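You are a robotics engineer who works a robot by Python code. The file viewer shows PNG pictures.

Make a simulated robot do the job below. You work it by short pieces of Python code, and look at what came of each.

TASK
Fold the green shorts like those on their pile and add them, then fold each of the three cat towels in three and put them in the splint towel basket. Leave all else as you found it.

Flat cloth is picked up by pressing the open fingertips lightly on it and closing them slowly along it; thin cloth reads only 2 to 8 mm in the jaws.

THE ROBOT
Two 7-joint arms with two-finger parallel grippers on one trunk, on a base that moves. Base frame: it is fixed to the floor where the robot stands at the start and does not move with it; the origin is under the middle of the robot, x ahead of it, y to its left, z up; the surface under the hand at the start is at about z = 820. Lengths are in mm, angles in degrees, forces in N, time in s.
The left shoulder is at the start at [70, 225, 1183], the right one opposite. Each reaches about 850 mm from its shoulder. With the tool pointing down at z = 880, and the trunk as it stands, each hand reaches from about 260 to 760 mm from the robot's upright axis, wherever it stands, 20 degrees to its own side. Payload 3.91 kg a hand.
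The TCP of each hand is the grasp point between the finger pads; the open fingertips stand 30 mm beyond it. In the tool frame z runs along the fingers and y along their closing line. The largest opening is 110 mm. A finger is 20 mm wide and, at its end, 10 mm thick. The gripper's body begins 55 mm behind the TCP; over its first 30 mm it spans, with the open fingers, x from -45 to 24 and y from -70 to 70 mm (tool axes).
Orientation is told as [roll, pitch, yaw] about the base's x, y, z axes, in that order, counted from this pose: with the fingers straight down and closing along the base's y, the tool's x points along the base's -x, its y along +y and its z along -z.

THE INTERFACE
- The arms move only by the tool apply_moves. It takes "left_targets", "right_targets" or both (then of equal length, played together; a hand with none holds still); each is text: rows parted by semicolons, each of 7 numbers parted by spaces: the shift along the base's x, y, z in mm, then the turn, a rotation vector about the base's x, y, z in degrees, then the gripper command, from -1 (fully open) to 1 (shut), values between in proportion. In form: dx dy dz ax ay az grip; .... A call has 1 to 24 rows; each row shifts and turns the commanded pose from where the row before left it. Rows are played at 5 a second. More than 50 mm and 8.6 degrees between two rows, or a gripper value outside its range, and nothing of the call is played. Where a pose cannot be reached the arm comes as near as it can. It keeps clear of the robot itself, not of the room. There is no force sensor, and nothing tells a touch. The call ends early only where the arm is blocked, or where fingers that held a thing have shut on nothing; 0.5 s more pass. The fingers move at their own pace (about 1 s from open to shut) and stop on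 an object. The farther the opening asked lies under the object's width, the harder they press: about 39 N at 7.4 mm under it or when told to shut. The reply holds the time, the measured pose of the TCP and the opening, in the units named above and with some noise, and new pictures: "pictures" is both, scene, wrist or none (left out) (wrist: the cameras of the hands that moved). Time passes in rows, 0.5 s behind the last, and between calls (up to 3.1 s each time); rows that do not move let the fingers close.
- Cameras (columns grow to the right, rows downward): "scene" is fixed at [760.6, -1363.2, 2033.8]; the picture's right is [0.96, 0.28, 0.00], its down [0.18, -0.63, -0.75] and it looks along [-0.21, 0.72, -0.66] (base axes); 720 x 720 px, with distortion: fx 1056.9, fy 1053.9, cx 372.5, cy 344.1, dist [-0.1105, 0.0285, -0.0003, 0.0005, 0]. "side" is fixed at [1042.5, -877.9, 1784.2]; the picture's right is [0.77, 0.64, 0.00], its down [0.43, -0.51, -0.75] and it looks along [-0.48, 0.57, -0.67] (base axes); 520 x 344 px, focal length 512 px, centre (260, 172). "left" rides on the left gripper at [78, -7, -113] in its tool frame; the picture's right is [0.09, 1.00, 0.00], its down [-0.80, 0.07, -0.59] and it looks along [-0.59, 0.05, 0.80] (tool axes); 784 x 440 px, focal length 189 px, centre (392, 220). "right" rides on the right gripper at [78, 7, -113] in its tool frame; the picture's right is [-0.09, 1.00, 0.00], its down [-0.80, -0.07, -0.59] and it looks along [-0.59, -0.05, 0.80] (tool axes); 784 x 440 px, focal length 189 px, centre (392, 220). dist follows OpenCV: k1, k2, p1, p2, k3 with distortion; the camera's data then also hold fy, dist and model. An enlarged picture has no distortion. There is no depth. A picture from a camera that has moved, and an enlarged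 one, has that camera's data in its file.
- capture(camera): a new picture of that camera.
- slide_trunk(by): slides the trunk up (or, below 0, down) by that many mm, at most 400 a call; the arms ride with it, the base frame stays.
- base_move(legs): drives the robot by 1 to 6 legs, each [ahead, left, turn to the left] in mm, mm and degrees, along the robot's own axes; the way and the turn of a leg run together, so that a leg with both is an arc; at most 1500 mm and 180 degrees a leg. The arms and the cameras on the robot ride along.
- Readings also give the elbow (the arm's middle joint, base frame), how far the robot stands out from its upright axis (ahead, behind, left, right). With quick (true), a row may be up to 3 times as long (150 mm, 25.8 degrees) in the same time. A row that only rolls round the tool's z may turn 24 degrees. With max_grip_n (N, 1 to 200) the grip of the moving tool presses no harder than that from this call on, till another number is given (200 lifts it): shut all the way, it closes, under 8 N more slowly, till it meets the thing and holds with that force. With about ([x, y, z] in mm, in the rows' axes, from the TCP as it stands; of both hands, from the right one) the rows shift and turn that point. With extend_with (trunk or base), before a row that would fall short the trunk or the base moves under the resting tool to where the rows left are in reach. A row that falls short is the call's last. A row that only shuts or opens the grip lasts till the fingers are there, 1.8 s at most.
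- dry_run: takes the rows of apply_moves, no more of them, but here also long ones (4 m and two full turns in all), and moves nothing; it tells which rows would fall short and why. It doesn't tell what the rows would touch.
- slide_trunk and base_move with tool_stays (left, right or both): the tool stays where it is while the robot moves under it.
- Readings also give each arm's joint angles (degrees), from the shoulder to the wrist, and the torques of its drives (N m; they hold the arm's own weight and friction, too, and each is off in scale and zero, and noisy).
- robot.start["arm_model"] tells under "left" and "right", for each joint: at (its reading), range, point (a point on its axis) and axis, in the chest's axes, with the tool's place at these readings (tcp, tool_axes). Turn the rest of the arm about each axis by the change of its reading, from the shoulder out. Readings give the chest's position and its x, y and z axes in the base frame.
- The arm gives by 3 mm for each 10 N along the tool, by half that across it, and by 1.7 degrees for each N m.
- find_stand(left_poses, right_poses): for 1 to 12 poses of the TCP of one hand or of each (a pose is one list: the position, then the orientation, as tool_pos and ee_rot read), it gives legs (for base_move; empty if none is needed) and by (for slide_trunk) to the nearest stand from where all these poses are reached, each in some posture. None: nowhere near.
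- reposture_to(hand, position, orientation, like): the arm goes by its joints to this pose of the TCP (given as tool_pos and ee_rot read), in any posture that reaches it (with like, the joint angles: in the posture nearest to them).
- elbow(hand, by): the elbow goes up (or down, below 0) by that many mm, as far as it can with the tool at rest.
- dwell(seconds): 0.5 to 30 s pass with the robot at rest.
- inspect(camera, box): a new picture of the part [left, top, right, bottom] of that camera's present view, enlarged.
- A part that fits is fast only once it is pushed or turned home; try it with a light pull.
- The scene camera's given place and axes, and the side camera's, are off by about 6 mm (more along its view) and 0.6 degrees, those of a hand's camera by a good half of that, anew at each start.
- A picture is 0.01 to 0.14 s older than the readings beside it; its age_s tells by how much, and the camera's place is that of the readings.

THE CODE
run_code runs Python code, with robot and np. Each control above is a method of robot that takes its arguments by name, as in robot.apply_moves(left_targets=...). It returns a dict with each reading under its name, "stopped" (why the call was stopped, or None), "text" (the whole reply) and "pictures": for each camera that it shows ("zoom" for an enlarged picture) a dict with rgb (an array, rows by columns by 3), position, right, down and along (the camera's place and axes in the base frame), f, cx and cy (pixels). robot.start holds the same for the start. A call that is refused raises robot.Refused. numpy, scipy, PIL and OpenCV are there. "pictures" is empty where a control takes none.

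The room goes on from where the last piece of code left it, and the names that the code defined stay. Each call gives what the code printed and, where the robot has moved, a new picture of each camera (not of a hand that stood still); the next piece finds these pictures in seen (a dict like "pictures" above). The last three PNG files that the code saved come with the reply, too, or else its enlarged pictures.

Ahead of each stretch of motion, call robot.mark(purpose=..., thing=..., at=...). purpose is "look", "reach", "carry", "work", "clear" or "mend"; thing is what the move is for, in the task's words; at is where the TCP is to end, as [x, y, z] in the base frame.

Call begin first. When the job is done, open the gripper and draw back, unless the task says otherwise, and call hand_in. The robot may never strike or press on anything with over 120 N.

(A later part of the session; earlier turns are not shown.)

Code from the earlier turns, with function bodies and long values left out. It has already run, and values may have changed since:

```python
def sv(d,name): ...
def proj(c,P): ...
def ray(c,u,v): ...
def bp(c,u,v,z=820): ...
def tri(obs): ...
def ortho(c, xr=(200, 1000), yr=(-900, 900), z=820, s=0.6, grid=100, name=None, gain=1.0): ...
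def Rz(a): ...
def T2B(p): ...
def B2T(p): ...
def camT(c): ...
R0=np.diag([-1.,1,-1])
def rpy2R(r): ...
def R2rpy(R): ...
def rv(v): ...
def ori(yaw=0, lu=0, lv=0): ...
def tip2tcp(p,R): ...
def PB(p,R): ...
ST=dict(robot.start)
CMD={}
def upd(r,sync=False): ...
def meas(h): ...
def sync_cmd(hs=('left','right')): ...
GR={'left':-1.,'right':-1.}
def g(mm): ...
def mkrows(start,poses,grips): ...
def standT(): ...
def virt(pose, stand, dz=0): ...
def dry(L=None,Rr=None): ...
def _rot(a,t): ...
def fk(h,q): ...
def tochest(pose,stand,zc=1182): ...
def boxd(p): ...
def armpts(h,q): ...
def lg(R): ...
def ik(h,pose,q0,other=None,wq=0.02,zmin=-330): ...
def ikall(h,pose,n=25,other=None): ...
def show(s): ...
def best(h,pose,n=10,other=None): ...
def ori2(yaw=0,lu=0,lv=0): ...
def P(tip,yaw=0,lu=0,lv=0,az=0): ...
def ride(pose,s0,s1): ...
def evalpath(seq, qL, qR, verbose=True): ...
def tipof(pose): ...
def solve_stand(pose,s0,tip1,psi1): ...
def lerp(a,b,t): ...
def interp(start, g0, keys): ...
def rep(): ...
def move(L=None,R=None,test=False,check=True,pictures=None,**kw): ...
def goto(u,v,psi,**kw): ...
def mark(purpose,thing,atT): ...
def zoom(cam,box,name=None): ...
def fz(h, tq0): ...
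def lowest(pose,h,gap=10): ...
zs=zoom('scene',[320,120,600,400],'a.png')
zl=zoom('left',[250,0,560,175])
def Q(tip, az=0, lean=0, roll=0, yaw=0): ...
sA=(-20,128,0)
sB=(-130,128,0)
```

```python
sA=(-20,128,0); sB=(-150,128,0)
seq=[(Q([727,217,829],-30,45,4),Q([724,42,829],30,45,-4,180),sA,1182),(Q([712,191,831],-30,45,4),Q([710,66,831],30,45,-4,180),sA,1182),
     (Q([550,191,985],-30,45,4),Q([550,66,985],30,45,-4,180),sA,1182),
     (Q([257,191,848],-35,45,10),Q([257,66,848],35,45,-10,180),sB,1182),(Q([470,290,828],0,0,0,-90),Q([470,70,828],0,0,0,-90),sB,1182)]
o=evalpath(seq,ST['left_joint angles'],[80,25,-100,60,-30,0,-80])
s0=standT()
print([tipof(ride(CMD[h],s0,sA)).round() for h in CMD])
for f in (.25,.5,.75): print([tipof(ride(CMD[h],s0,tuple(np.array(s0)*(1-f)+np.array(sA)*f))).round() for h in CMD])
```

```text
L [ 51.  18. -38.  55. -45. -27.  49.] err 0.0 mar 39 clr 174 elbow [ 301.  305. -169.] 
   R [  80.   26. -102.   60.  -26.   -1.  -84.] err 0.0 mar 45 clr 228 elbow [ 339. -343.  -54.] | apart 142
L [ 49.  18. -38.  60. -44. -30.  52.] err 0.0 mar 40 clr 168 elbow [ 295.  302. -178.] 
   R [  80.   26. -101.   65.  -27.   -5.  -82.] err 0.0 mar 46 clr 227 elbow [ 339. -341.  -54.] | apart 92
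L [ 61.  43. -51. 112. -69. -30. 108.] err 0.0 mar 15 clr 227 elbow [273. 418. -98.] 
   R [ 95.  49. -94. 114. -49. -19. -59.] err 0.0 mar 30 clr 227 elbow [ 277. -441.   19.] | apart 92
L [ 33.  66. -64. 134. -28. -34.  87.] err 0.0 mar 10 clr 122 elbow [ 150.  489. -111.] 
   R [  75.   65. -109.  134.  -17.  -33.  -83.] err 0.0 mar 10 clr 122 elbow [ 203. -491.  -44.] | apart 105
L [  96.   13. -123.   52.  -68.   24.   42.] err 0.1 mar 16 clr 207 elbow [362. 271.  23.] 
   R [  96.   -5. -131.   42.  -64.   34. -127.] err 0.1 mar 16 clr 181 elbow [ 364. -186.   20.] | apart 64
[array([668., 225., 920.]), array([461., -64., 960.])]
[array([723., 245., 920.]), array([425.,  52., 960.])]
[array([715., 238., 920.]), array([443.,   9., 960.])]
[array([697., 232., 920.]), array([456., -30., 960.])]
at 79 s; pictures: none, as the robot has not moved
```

```python
mark('reach','green shorts',[705,130,860])
goto(*sA)
L=[(Q([700,225,900],-25,40,8),g(70),8),(Q([727,217,842],-30,45,4),g(70),5)]
R=[(Q([670,25,910],25,38,-4,180),g(64),8),(Q([724,42,848],30,45,-4,180),g(64),5)]
if move(L,R,test=True): move(L,R)
rep()
zoom('left',[280,110,510,260],'a.png'); zoom('right',[280,110,510,260],'b.png'); zoom('scene',[490,160,640,310],'c.png');
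```

```text
left rows 13 max step 16.5 mm 6.8 deg
right rows 13 max step 35.5 mm 8.8 deg
DRY: every row is in reach
Traceback (most recent call last):
  File "code38", line 6, in <module>
    if move(L,R,test=True): move(L,R)
                            ~~~~^^^^^
  File "code13", line 26, in move
    if not kw.get('quick') and (md>50 or mr>8.6) and not test: raise ValueError('%s step too big %.1f %.1f'%(h,md,mr))
                                                               ^^^^^^^^^^^^^^^^^^^^^^^^^^^^^^^^^^^^^^^^^^^^^^^^^^^^^^^
ValueError: right step too big 35.5 8.8
at 82 s; pictures: scene, right, left, side
```

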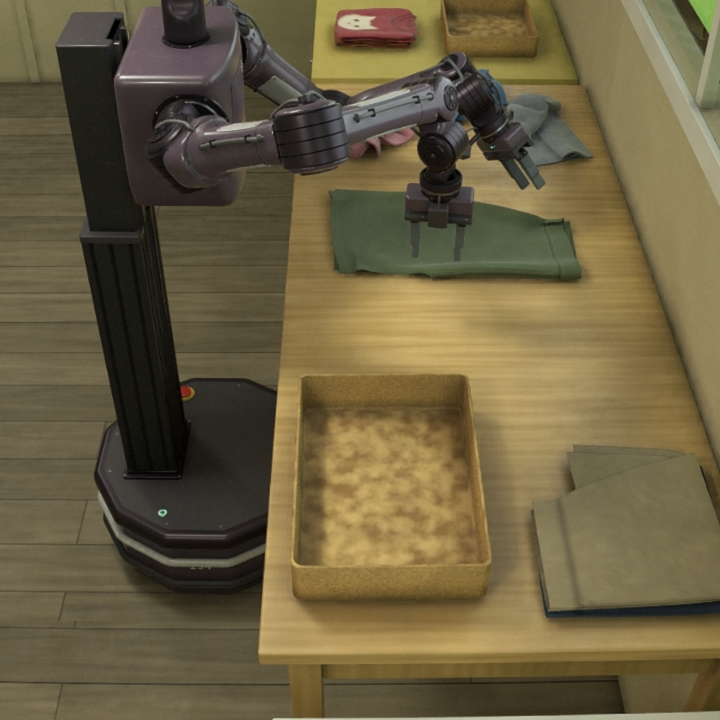

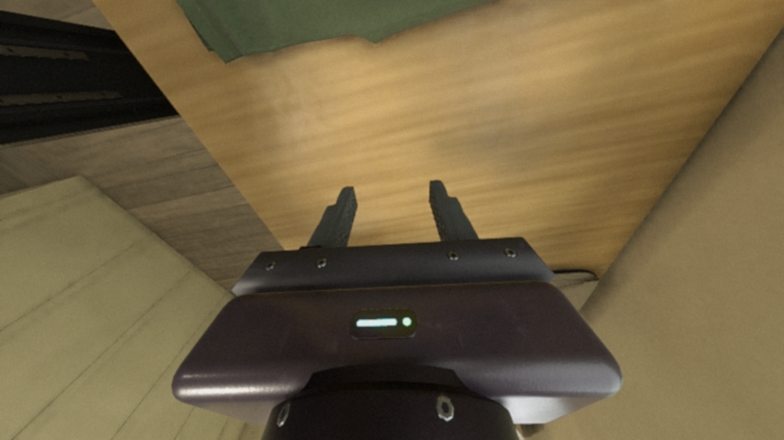

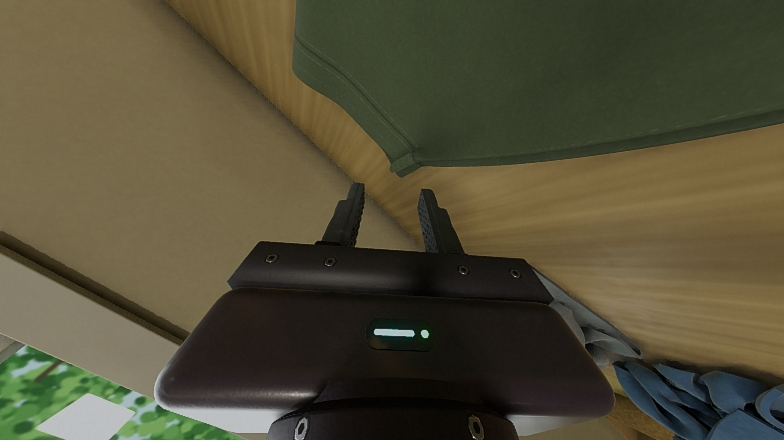

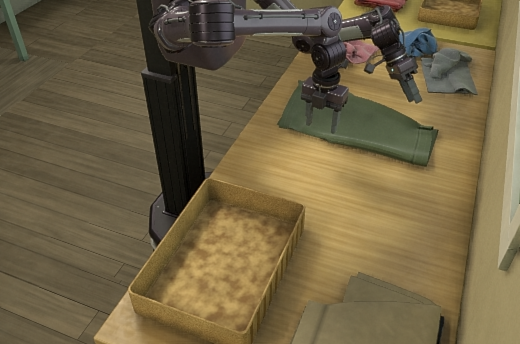

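```python
_move=move
def move(L=None,R=None,lim=(46,8.3),**kw):
    ks={'left':[list(k) for k in L] if L else None,'right':[list(k) for k in R] if R else None}
    same=L and R and [k[2] for k in L]==[k[2] for k in R]
    if kw.get('quick'): return _move(L,R,**kw)
    for it in range(200):
        bad=None
        for h,k in ks.items():
            if not k: continue
            ps,_=interp(CMD[h],GR[h],k); a=[CMD[h]]+ps; seg=np.repeat(np.arange(len(k)),[x[2] for x in k])
            e=[max(np.linalg.norm(a[i+1][0]-a[i][0])/lim[0],np.degrees(np.linalg.norm(lg(a[i+1][1]@a[i][1].T)))/lim[1]) for i in range(len(ps))]
            if max(e)>1: bad=(h,seg[int(np.argmax(e))]); break
        if not bad: break
        for h in (ks if same else [bad[0]]): ks[h][bad[1]][2]+=1
    return _move(ks['left'],ks['right'],**kw)
move(L,R); rep()
zoom('left',[280,110,510,260],'a.png'); zoom('right',[280,110,510,260],'b.png'); zoom('scene',[490,160,640,310],'c.png');
```

```text
left tip [727.2 219.4 841.5] (cmd [727. 217. 842.]) gap 70.2 q [ 49.  19. -33.  59. -47. -30.  49.] tq [19.3  1.3  6.1  6.3  1.   0.6  0.1]
right tip [723.7  42.6 847.9] (cmd [724.  42. 848.]) gap 64.0 q [  87.   27. -111.   66.  -24.   -0.  -75.] tq [22.5  0.2  7.5 -1.   1.5 -0.1  0. ]
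stand [-2.130e+01  1.253e+02  1.000e-01] chest z 1183 t 86.0
at 86 s; pictures: scene, right, left, side, a.png, b.png, c.png
```

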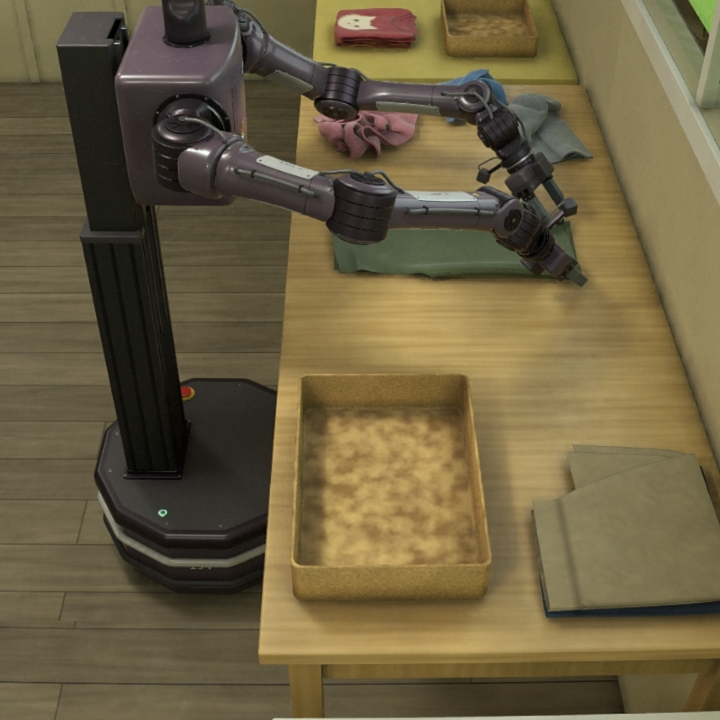

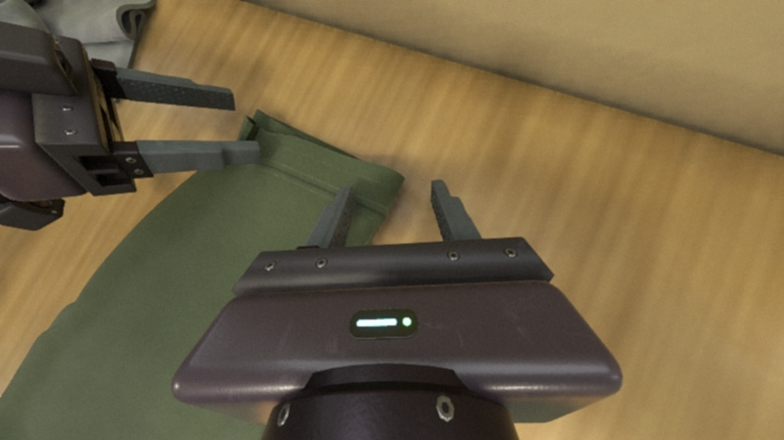

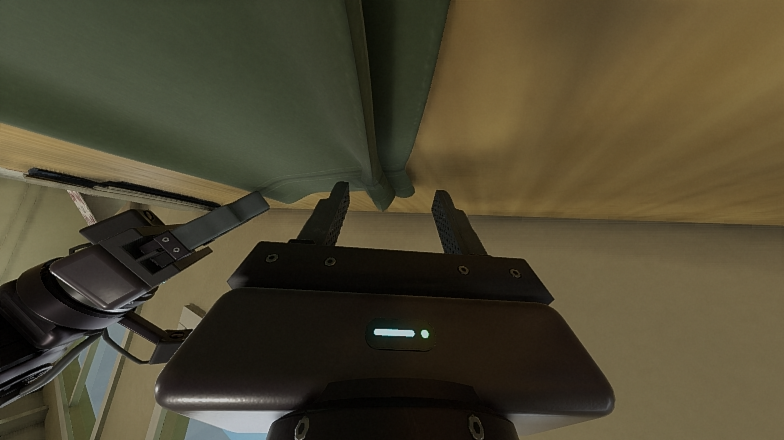

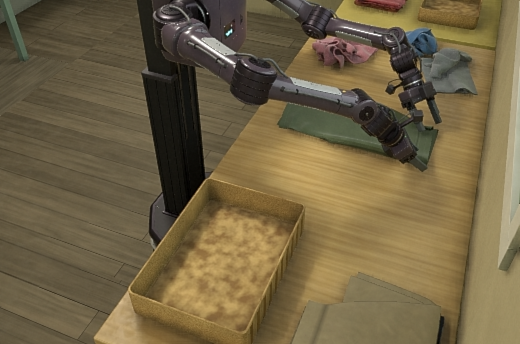

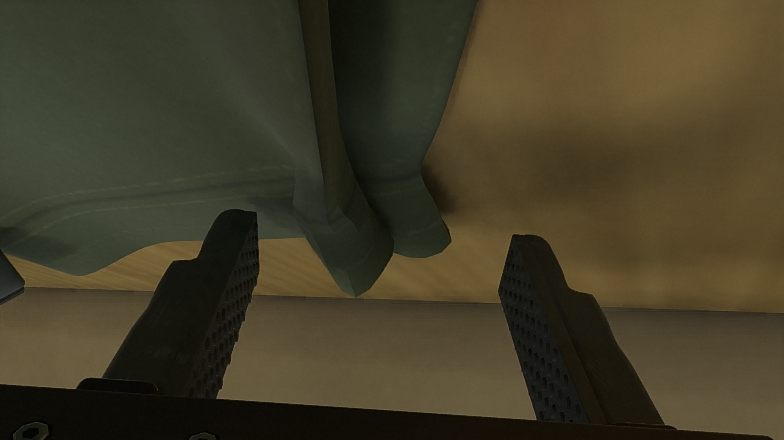

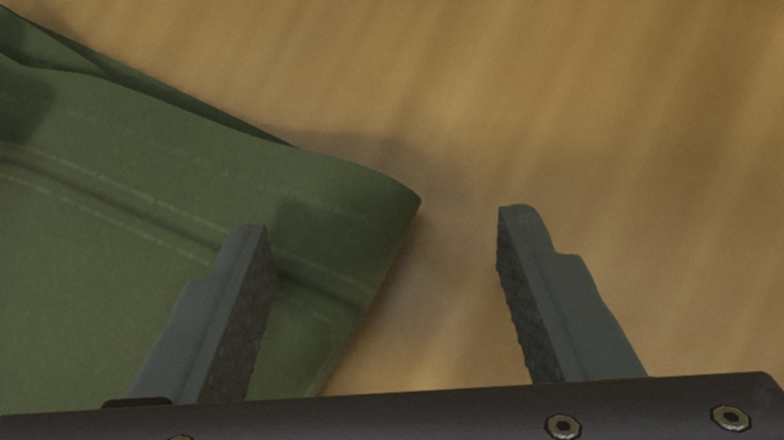

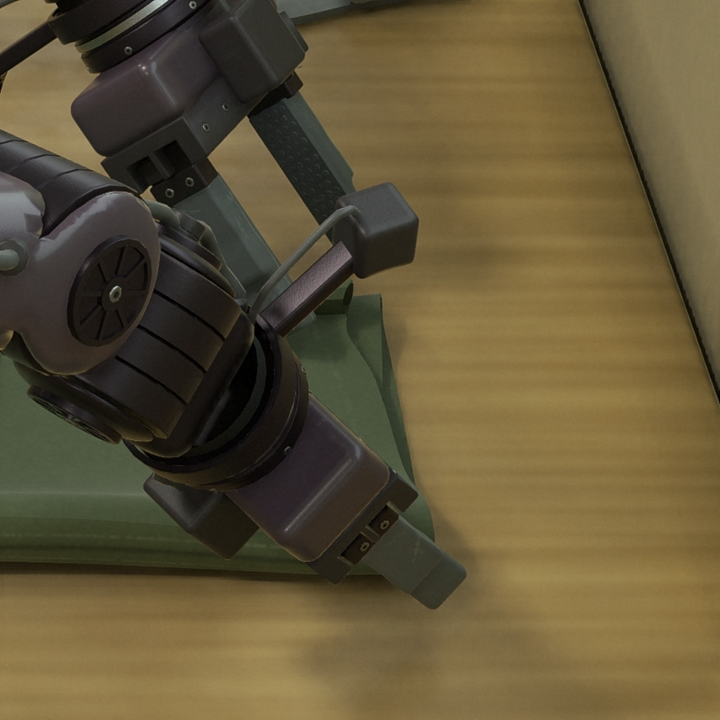

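```python
tq0={h:np.array(ST[h+'_joint torques']) for h in CMD}
move([(Q([727,213,828.5],-30,45,4),g(72),3)],[(Q([724,44,828.5],30,45,-4,180),g(66),3)]); rep(); print([fz(h,tq0).round(1) for h in CMD])
L=[(Q([713,189,829.5],-30,45,4),g(18),6),(Q([711.5,186,829.5],-30,45,4),1,2),(Q([711.5,186,829.5],-30,45,4),1,2)]
R=[(Q([712,65,829.5],30,45,-4,180),g(18),6),(Q([710,68,829.5],30,45,-4,180),1,2),(Q([710,68,829.5],30,45,-4,180),1,2)]
move(L,R); rep()
mark('work','green shorts',[680,127,900])
move([(Q([700,188,875],-30,45,4),1,4)],[(Q([699,66,875],30,45,-4,180),1,4)]); rep()
zoom('left',[280,110,510,260],'a.png'); zoom('right',[200,80,510,260],'b.png'); zoom('side',[350,90,470,180],'c.png');
```

```text
left tip [726.8 216.5 830.1] (cmd [727.  213.  828.5]) gap 73.0 q [ 48.  18. -34.  58. -45. -29.  48.] tq [16.1  0.   4.3  5.3  0.6  0.3  0.2]
right tip [723.9  44.6 830.5] (cmd [724.   44.  828.5]) gap 67.0 q [  85.   26. -111.   64.  -22.   -0.  -76.] tq [19.9 -0.7  5.8 -0.8  0.9  0.2 -0.1]
stand [-2.130e+01  1.253e+02  1.000e-01] chest z 1183 t 87.5
[array([-2. ,  2.2,  5.3]), array([-1.6, -1.5,  5. ])]
left tip [711.9 189.3 832.6] (cmd [711.5 186.  829.5]) gap 8.2 q [ 46.  17. -35.  63. -44. -33.  50.] tq [14.5 -1.   3.8  5.6  0.3  0.3  0.1]
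right tip [710.2  68.4 832.1] (cmd [710.   68.  829.5]) gap 7.5 q [  85.   25. -111.   67.  -22.   -4.  -74.] tq [18.4 -1.2  5.3 -0.   0.6  0.3 -0.1]
stand [-2.130e+01  1.253e+02  1.000e-01] chest z 1183 t 89.6
left tip [699.7 190.9 875.1] (cmd [700. 188. 875.]) gap 8.0 q [ 46.  19. -31.  71. -52. -38.  57.] tq [18.2  0.5  6.3  6.1  1.3  0.4  0.1]
right tip [698.2  66.4 875.1] (cmd [699.  66. 875.]) gap 7.2 q [  90.   29. -109.   75.  -27.   -6.  -72.] tq [21.9  0.7  8.  -1.4  1.5 -0.2 -0. ]
stand [-2.130e+01  1.253e+02  1.000e-01] chest z 1183 t 91.4
at 91 s; pictures: scene, right, left, side, a.png, b.png, c.png
```

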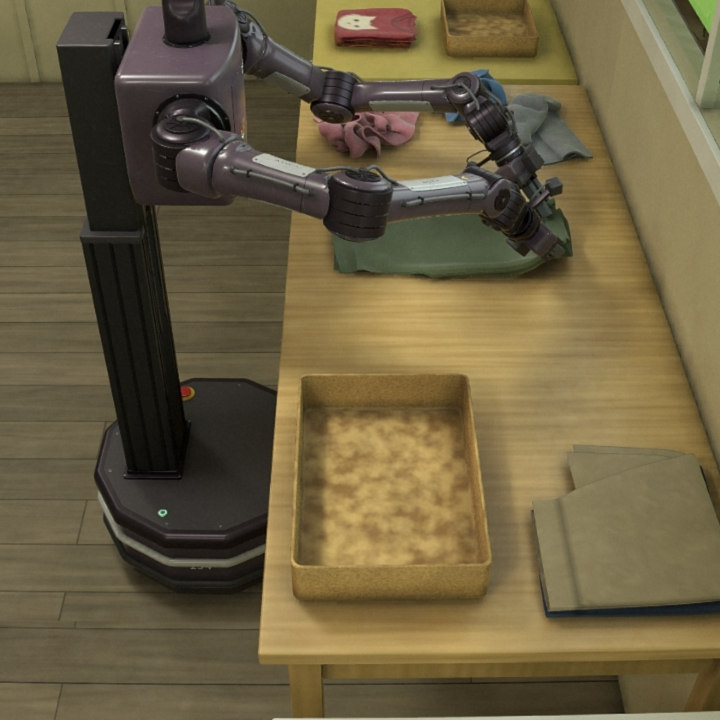

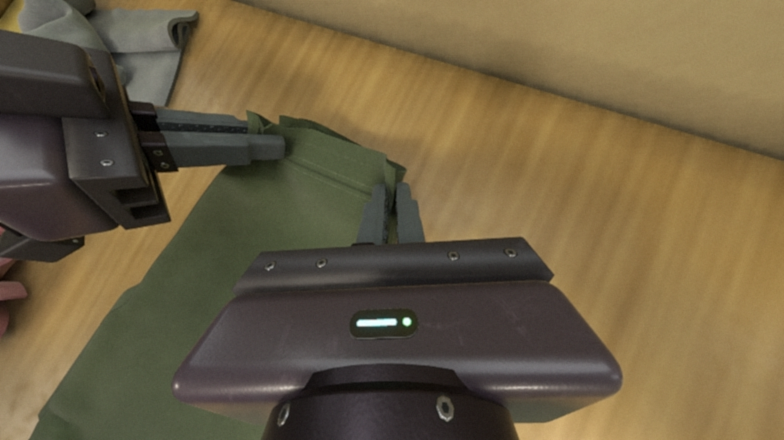

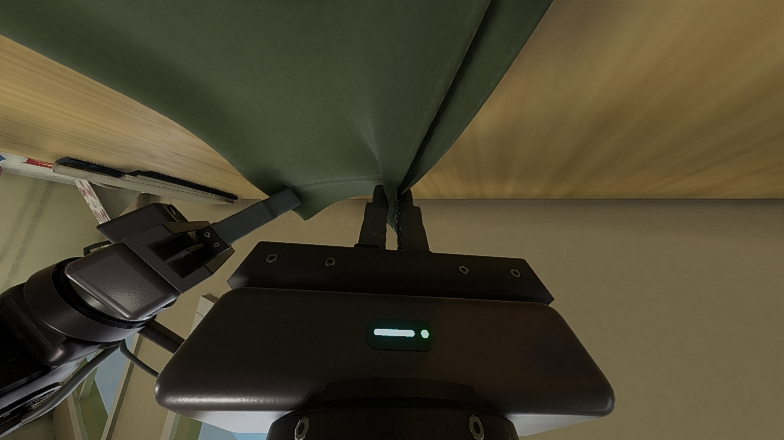

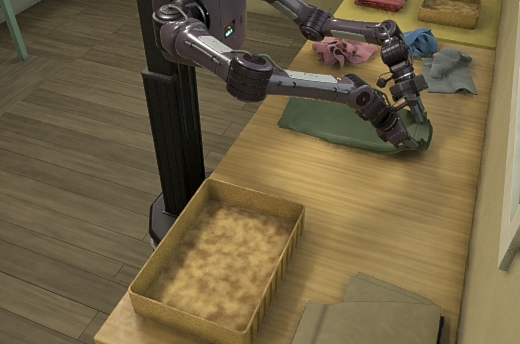

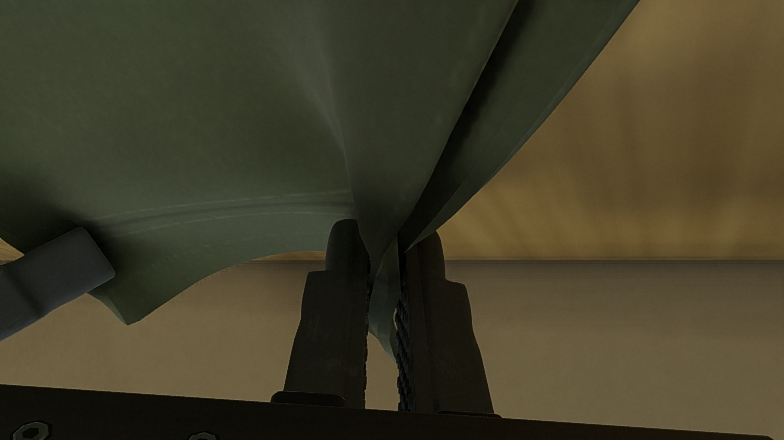

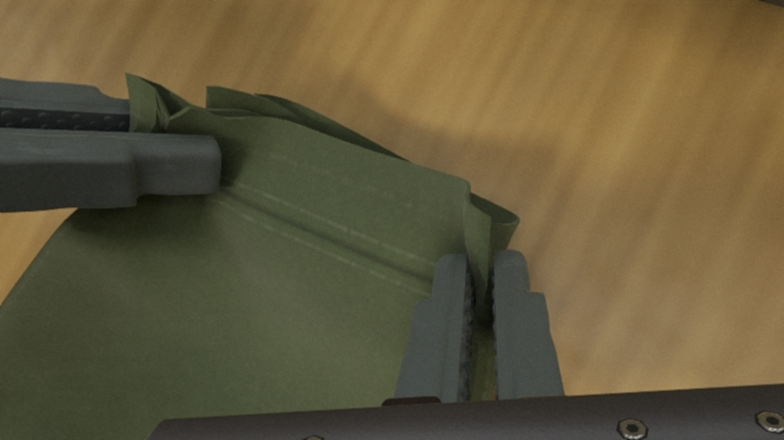

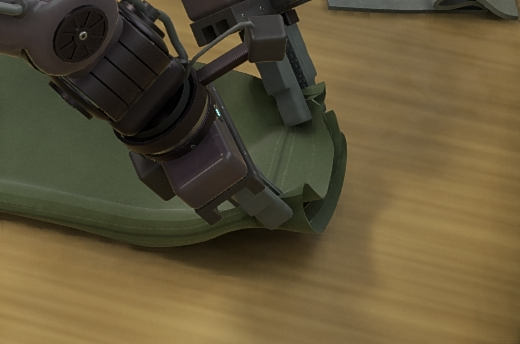

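```python
np.set_printoptions(suppress=True)
mark('work','green shorts',[400,127,1010])
move([(Q([645,190,945],-30,47,4),1,4),(Q([555,190,988],-30,50,4),1,4)],[(Q([644,66,945],30,47,-4,180),1,4),(Q([554,66,988],30,50,-4,180),1,4)])
u,v,ps=standT(); goto(u-150,v,ps); rep()
zoom('side',[230,50,470,210],'a.png');zoom('scene',[280,100,600,420],'b.png');
```

```text
left tip [403.4 191.7 987.9] (cmd [403.4 191.7 987.9]) gap 8.0 q [ 41.  35. -28. 114. -73. -40.  96.] tq [14.5  2.   7.8  3.2  1.6 -0.2  0. ]
right tip [401.   65.  988.2] (cmd [401.   65.  988.2]) gap 7.2 q [ 103.   51. -105.  118.  -38.  -21.  -59.] tq [15.4 -0.9  8.  -1.4  1.5 -0.4 -0.1]
stand [-174.3  127.9   -0.3] chest z 1183 t 95.5
at 96 s; pictures: scene, right, left, side, a.png, b.png
```

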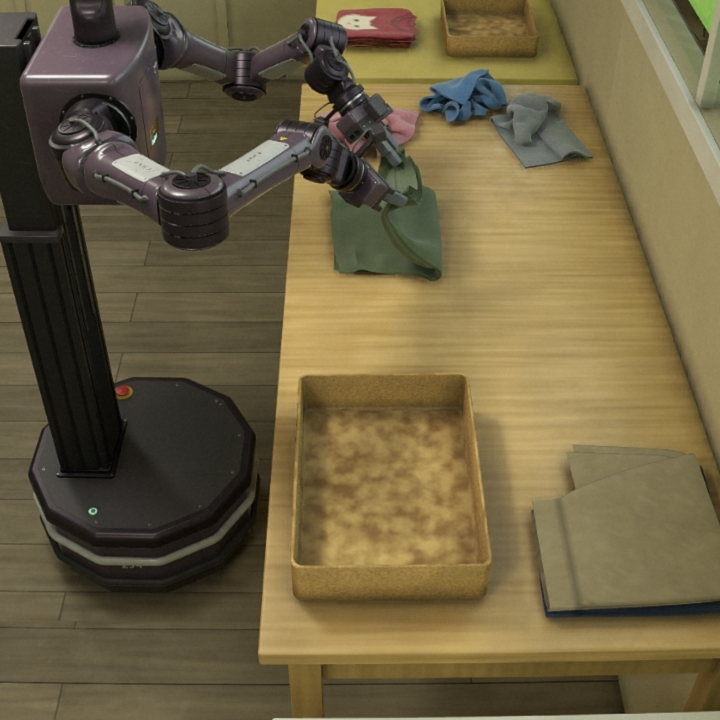

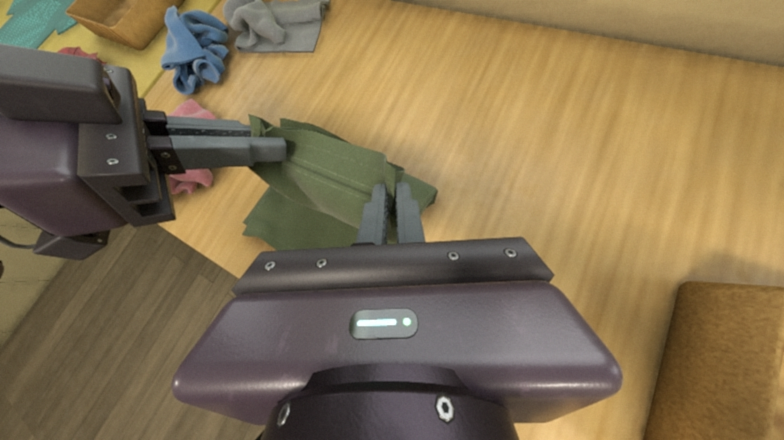

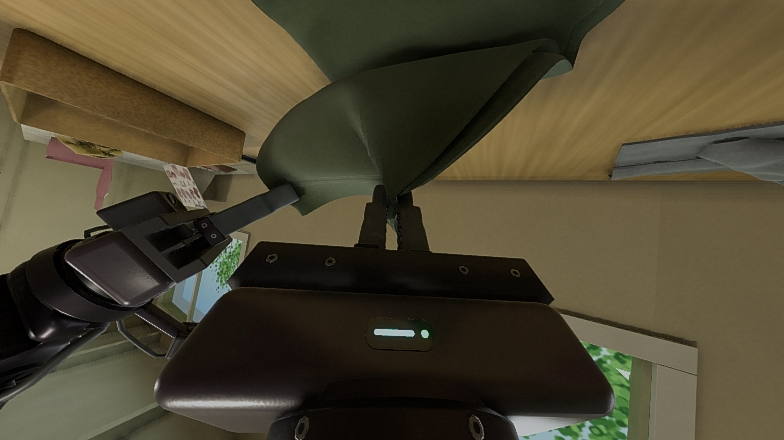

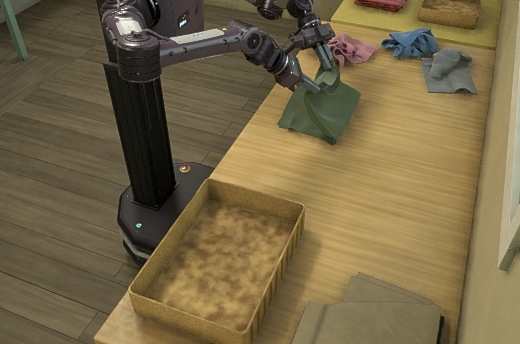

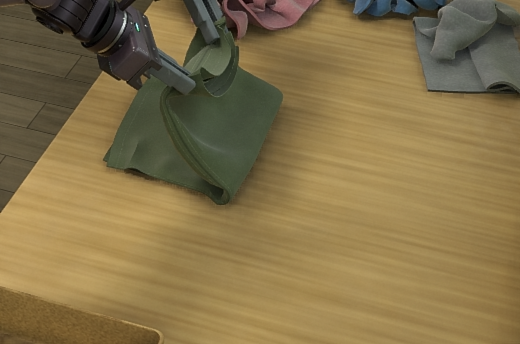

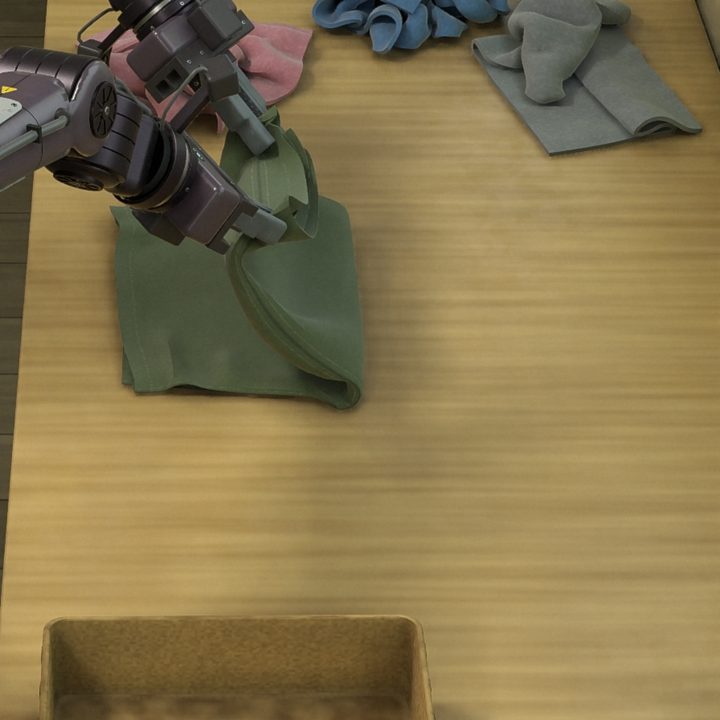

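```python
mark('work','green shorts',[275,127,875])
L=[(Q([345,192,935],-30,62,4),1,4),(Q([303,192,868],-30,62,4),1,5)]
R=[(Q([343,64,935],30,62,-4,180),1,4),(Q([300,62,868],30,62,-4,180),1,5)]
print(lowest(L[-1][0],'left'),lowest(R[-1][0],'right'))
move(L,R); rep()
zoom('side',[230,50,420,180],'a.png');zs=zoom('scene',[280,130,480,330],'b.png');ortho(zs,xr=(180,600),yr=(0,450),z=830,s=1.8,grid=50,name='c.png',gain=1.2);
```

```text
{'body': np.float64(882.0), 'tips': np.float64(858.0), 'cam': np.float64(838.0), 'wrist': np.float64(900.0), 'umax': np.float64(315.0)} {'body': np.float64(863.0), 'tips': np.float64(858.0), 'cam': np.float64(975.0), 'wrist': np.float64(900.0), 'umax': np.float64(312.0)}
left tip [302.2 191.8 868.5] (cmd [303. 192. 868.]) gap 8.0 q [ -4.  49. -35. 130.  -4. -34.  46.] tq [6.4 3.8 5.8 6.8 1.3 0.4 0.2]
right tip [299.5  62.5 868.1] (cmd [300.  62. 868.]) gap 7.2 q [  77.   59. -125.  129.   24.  -38. -107.] tq [11.5  1.8  5.6  3.4  1.5  0.2  0. ]
stand [-174.4  127.9   -0.3] chest z 1182 t 97.8
at 98 s; pictures: scene, right, left, side, a.png, b.png, c.png
```

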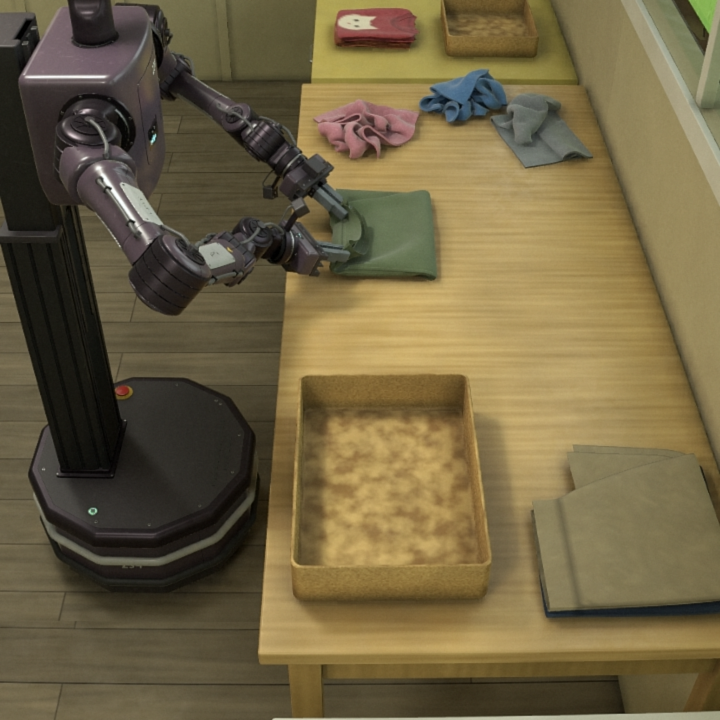

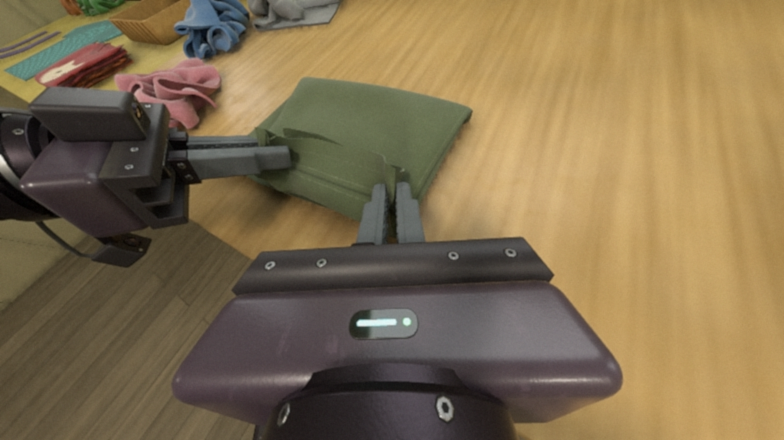

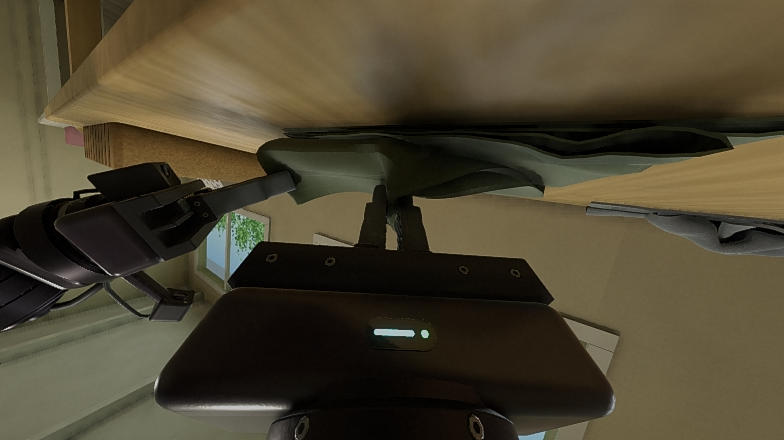

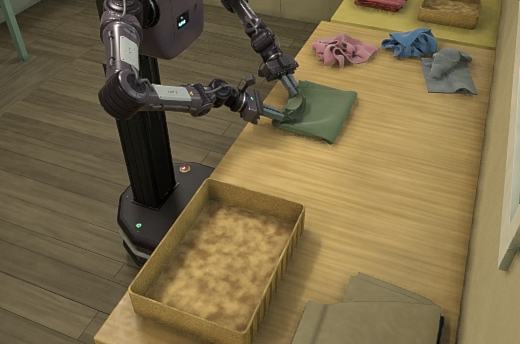

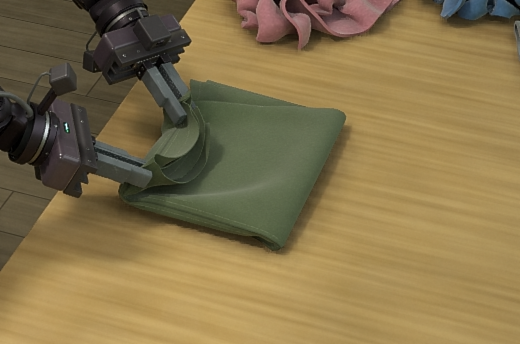

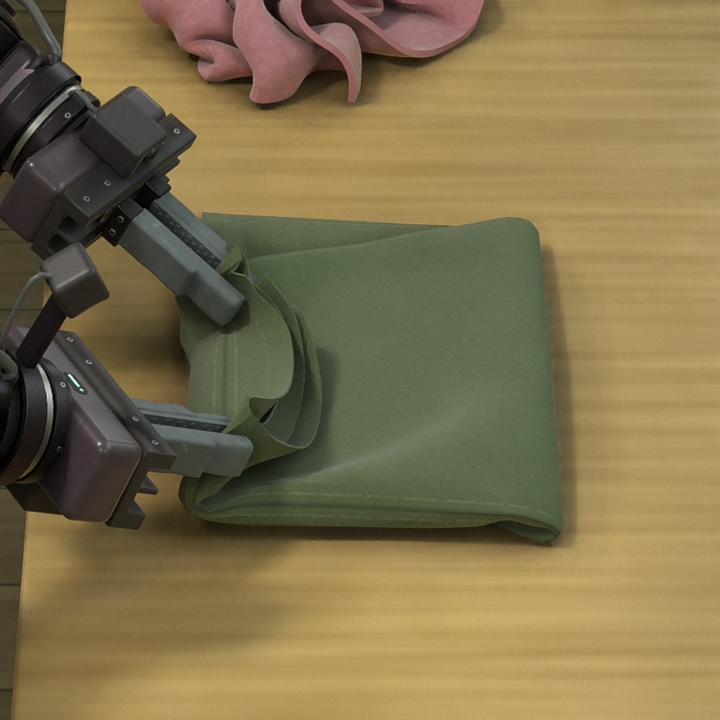

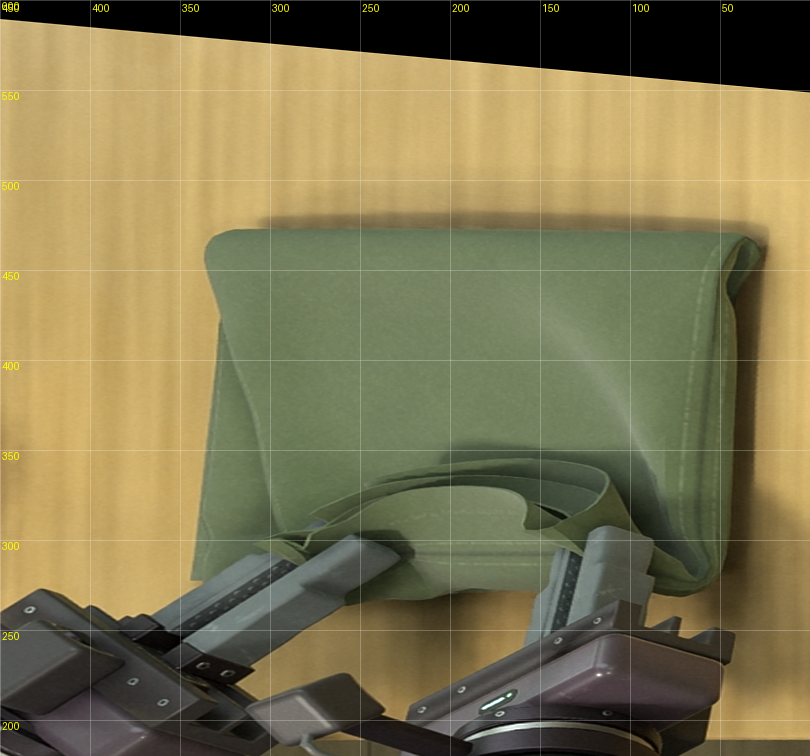

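```python
mark('clear','green shorts',[260,127,940])
L=[(Q([303,196,868],-30,62,4),g(32),3),(Q([268,215,885],-30,58,4),g(36),3)]
R=[(Q([300,58,868],30,62,-4,180),g(32),3),(Q([266,38,885],30,58,-4,180),g(36),3)]
move(L,R)
mark('reach','green shorts',[455,180,900])
L=[(Q([300,245,940],-40,42,4),g(50),4),(Q([420,290,925],-75,10,0),g(70),7),(Q([455,295,872],0,0,0,-90),g(72),4)]
R=[(Q([300,30,940],40,42,-4,180),g(50),4),(Q([420,55,925],75,10,0,180),g(70),7),(Q([455,65,872],0,0,0,-90),g(72),4)]
move(L,R); rep()
zoom('side',[230,50,420,180],'a.png');zs=zoom('scene',[280,130,480,330],'b.png');
```

```text
left tip [455.  295.6 871.6] (cmd [455. 295. 872.]) gap 70.0 q [ 100.   16. -118.   54.  -74.   23.   40.] tq [20.1  0.1  6.4 -3.2  0.2 -0.1  0.1]
right tip [455.4  66.2 872. ] (cmd [455.  65. 872.]) gap 71.5 q [ 103.   -4. -132.   48.  -64.   38. -125.] tq [23.   2.2  3.8 -4.3  0.  -0.   0. ]
stand [-174.4  127.9   -0.3] chest z 1183 t 104.3
at 104 s; pictures: scene, right, left, side, a.png, b.png
```

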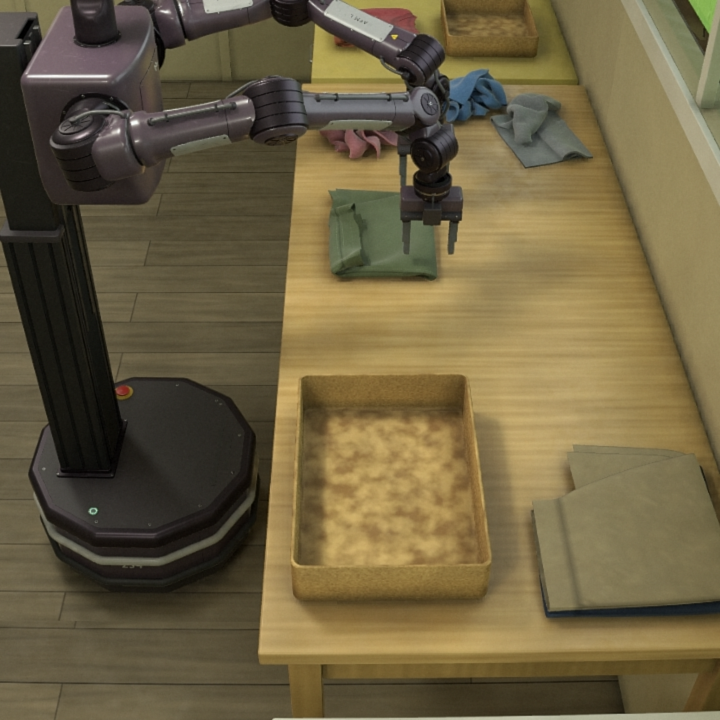

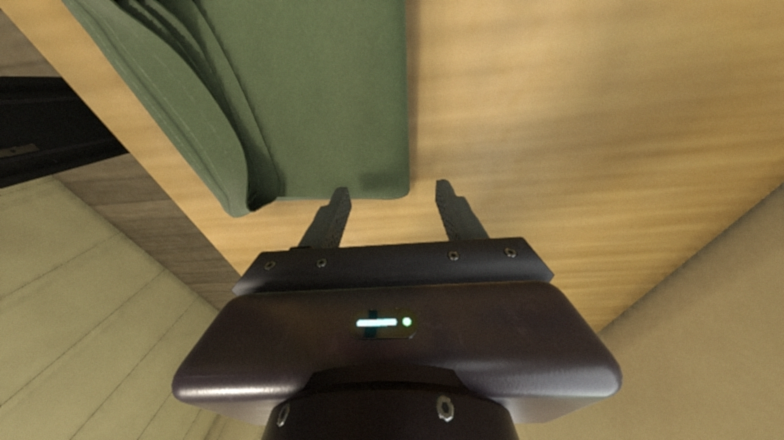

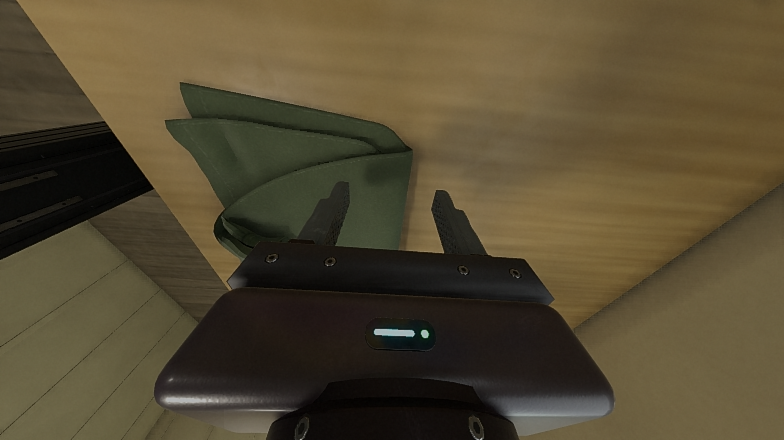

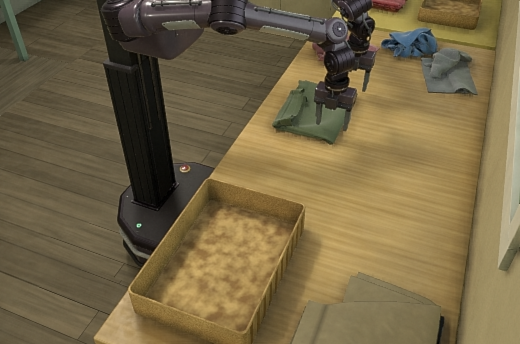

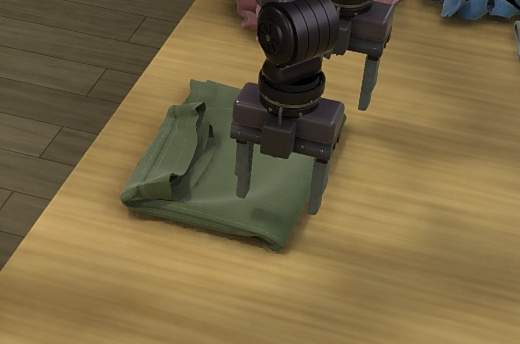

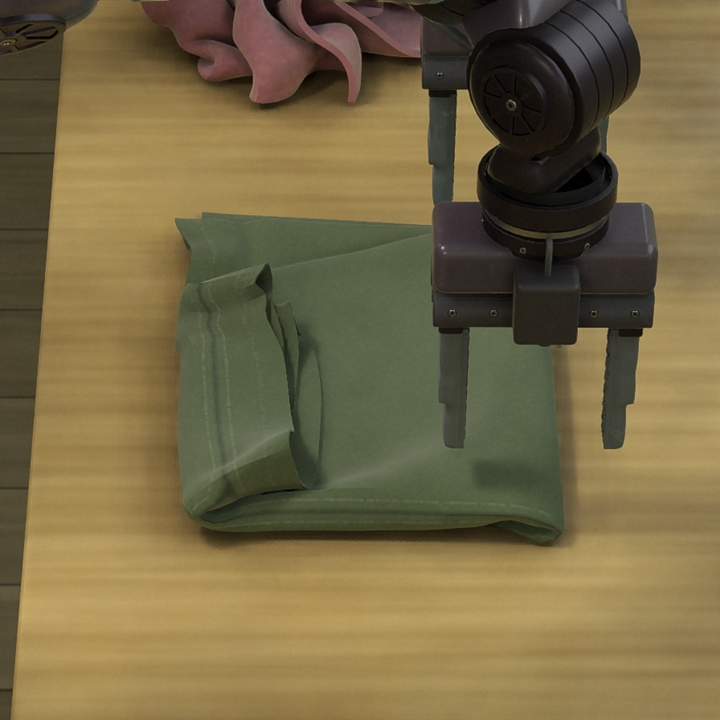

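```python
def V(tip,lu=0,yaw=-90): return P(tip,yaw,lu,0)
tq0={h:np.array(ST[h+'_joint torques']) for h in CMD}
move([(V([461,280,850],7),g(56),3),(V([461,280,826],8),g(56),3)],[(V([461,75,850],7),g(56),3),(V([461,75,826],8),g(56),3)]); rep(); print([fz(h,tq0).round(1) for h in CMD])
move([(V([444,280,828.5],8),g(22),5),(V([440,280,829.5],8),1,2),(V([440,280,829.5],8),1,2)],[(V([444,75,828.5],8),g(22),5),(V([440,75,829.5],8),1,2),(V([440,75,829.5],8),1,2)]); rep()
mark('carry','green shorts',[400,178,1160])
move([(V([432,280,880],3),1,3),(V([420,280,930],-3),1,2)],[(V([432,75,880],3),1,3),(V([420,75,930],-3),1,2)]); rep()
zoom('side',[230,50,420,180],'a.png');zs=zoom('scene',[280,130,480,330],'b.png');
```

```text
DRY: right hand would fall short: row 3, 5 (row 3: joint 3 at its end (1 is at the shoulder); short by 9.0 mm and 3.0 degrees; another posture of the arm reaches the last pose; with extend_with the robot looks for a place from which the rows are in reach)
Traceback (most recent call last):
  File "code44", line 4, in <module>
    move([(V([461,280,850],7),g(56),3),(V([461,280,826],8),g(56),3)],[(V([461,75,850],7),g(56),3),(V([461,75,826],8),g(56),3)]); rep(); print([fz(h,tq0).round(1) for h in CMD])
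    ~~~~^^^^^^^^^^^^^^^^^^^^^^^^^^^^^^^^^^^^^^^^^^^^^^^^^^^^^^^^^^^^^^^^^^^^^^^^^^^^^^^^^^^^^^^^^^^^^^^^^^^^^^^^^^^^^^^^^^^^^^^
  File "code39", line 16, in move
    return _move(ks['left'],ks['right'],**kw)
  File "code13", line 33, in move
    if bad: raise ValueError('dry run short')
            ^^^^^^^^^^^^^^^^^^^^^^^^^^^^^^^^^
ValueError: dry run short
at 104 s; pictures: scene, side
```

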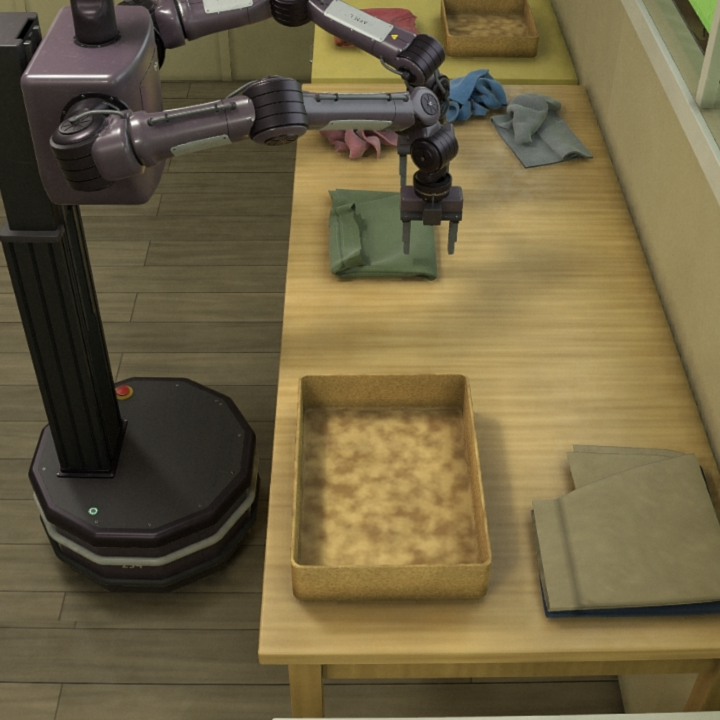

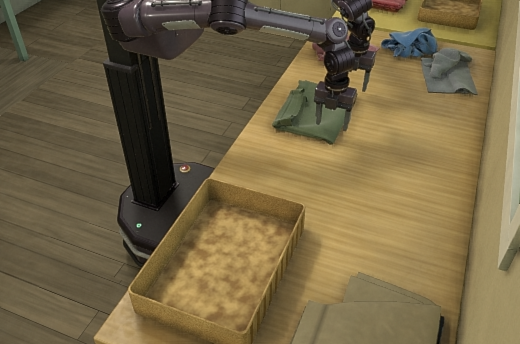

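```python
def V(tip,lu=0,lv=0,yaw=-90): return P(tip,yaw,lu,lv)
for lu,lv in ((6,0),(8,-10),(6,-10),(5,-5)):
    print(lu,lv,dry(None,[V([461,75,850],lu-1,lv),V([461,75,826],lu,lv),V([440,75,830],lu,lv),V([420,75,930],-3,lv)])['text'][:150])
```

```text
6 0 right hand would fall short: row 1, 2 (row 1: joint 3 at its end (1 is at the shoulder); short by 4.0 mm and 1.0 degrees; another posture of the arm r
8 -10 every row is in reach
6 -10 every row is in reach
5 -5 every row is in reach
at 104 s; pictures: scene, side
```

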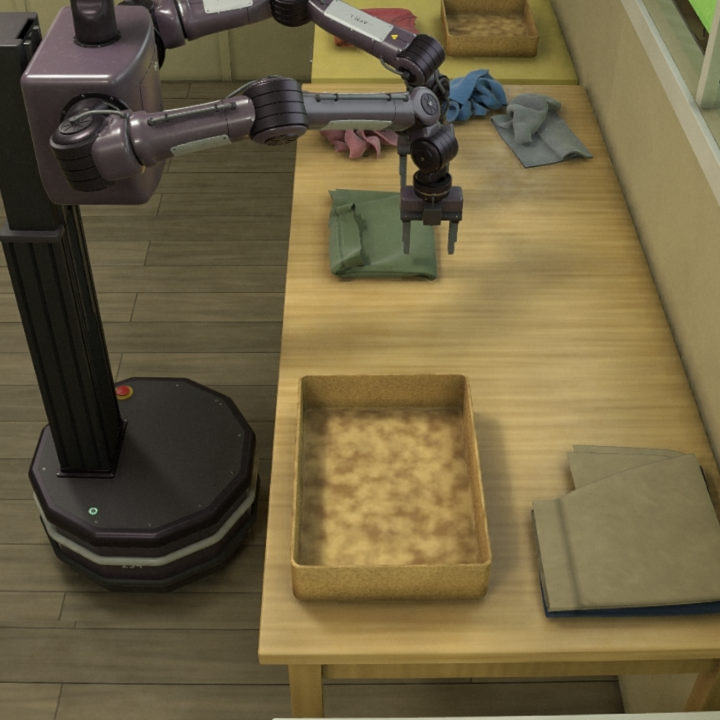

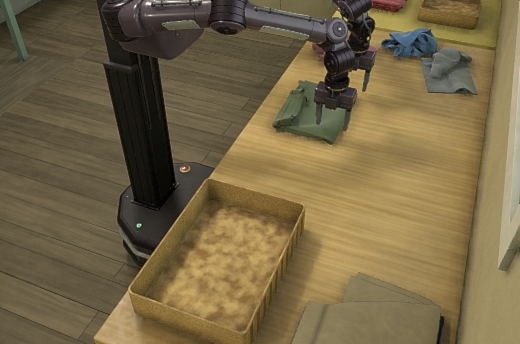

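```python
tq0={h:np.array(ST[h+'_joint torques']) for h in CMD}
move([(V([461,280,850],7),g(56),3),(V([461,280,826],8),g(56),3)],[(V([461,77,850],7,-10),g(56),3),(V([461,77,827.5],8,-10),g(56),3)]); rep(); print([fz(h,tq0).round(1) for h in CMD])
move([(V([444,280,828.5],8),g(22),5),(V([440,280,829.5],8),1,2),(V([440,280,829.5],8),1,2)],[(V([444,77,830],8,-10),g(22),5),(V([440,77,831],8,-10),1,2),(V([440,77,831],8,-10),1,2)]); rep()
mark('carry','green shorts',[400,178,1160])
move([(V([432,280,880],3),1,3),(V([420,280,930],-3),1,2)],[(V([432,77,881],3,-10),1,3),(V([420,77,931],-3,-10),1,2)]); rep()
zoom('side',[230,50,420,180],'a.png');zs=zoom('scene',[280,130,480,330],'b.png');
```

```text
left tip [461.4 279.  826.1] (cmd [461. 280. 826.]) gap 56.0 q [  93.   -4. -146.   29.  -67.   54.   39.] tq [19.7 -0.1  2.4 -5.7 -0.   0.2  0.1]
right tip [461.1  77.3 828.1] (cmd [461.   77.  827.5]) gap 55.5 q [  92.  -10. -144.   27.  -55.   60. -128.] tq [22.8  0.4  1.9 -5.  -0.   0.1 -0.1]
stand [-174.3  127.9   -0.3] chest z 1183 t 106.9
[array([ 0.2, -2.5, -3.3]), array([ 0.2,  0.6, -0.7])]
left tip [441.1 279.3 833.4] (cmd [440.  280.  829.5]) gap 8.0 q [  97.    4. -134.   43.  -70.   41.   40.] tq [16.6 -0.   2.8 -4.   0.1 -0.1  0.1]
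right tip [439.8  77.7 832.2] (cmd [440.  77. 831.]) gap 12.5 q [  95.   -3. -131.   38.  -63.   47. -132.] tq [20.7  0.6  2.4 -4.  -0.3  0.  -0. ]
stand [-174.4  127.9   -0.3] chest z 1182 t 109.1
left tip [418.6 279.1 930.5] (cmd [420. 280. 930.]) gap 7.5 q [ 112.   22. -120.   76.  -72.   22.   52.] tq [18.4  0.5  6.1 -5.1 -0.4 -0.4  0.1]
right tip [417.2  77.3 931.8] (cmd [420.  77. 931.]) gap 8.0 q [ 109.   15. -115.   73.  -66.   26. -119.] tq [21.3  1.6  5.2 -3.9 -0.2 -0.1 -0. ]
stand [-174.4  127.9   -0.3] chest z 1182 t 110.6
at 111 s; pictures: scene, right, left, side, a.png, b.png
```

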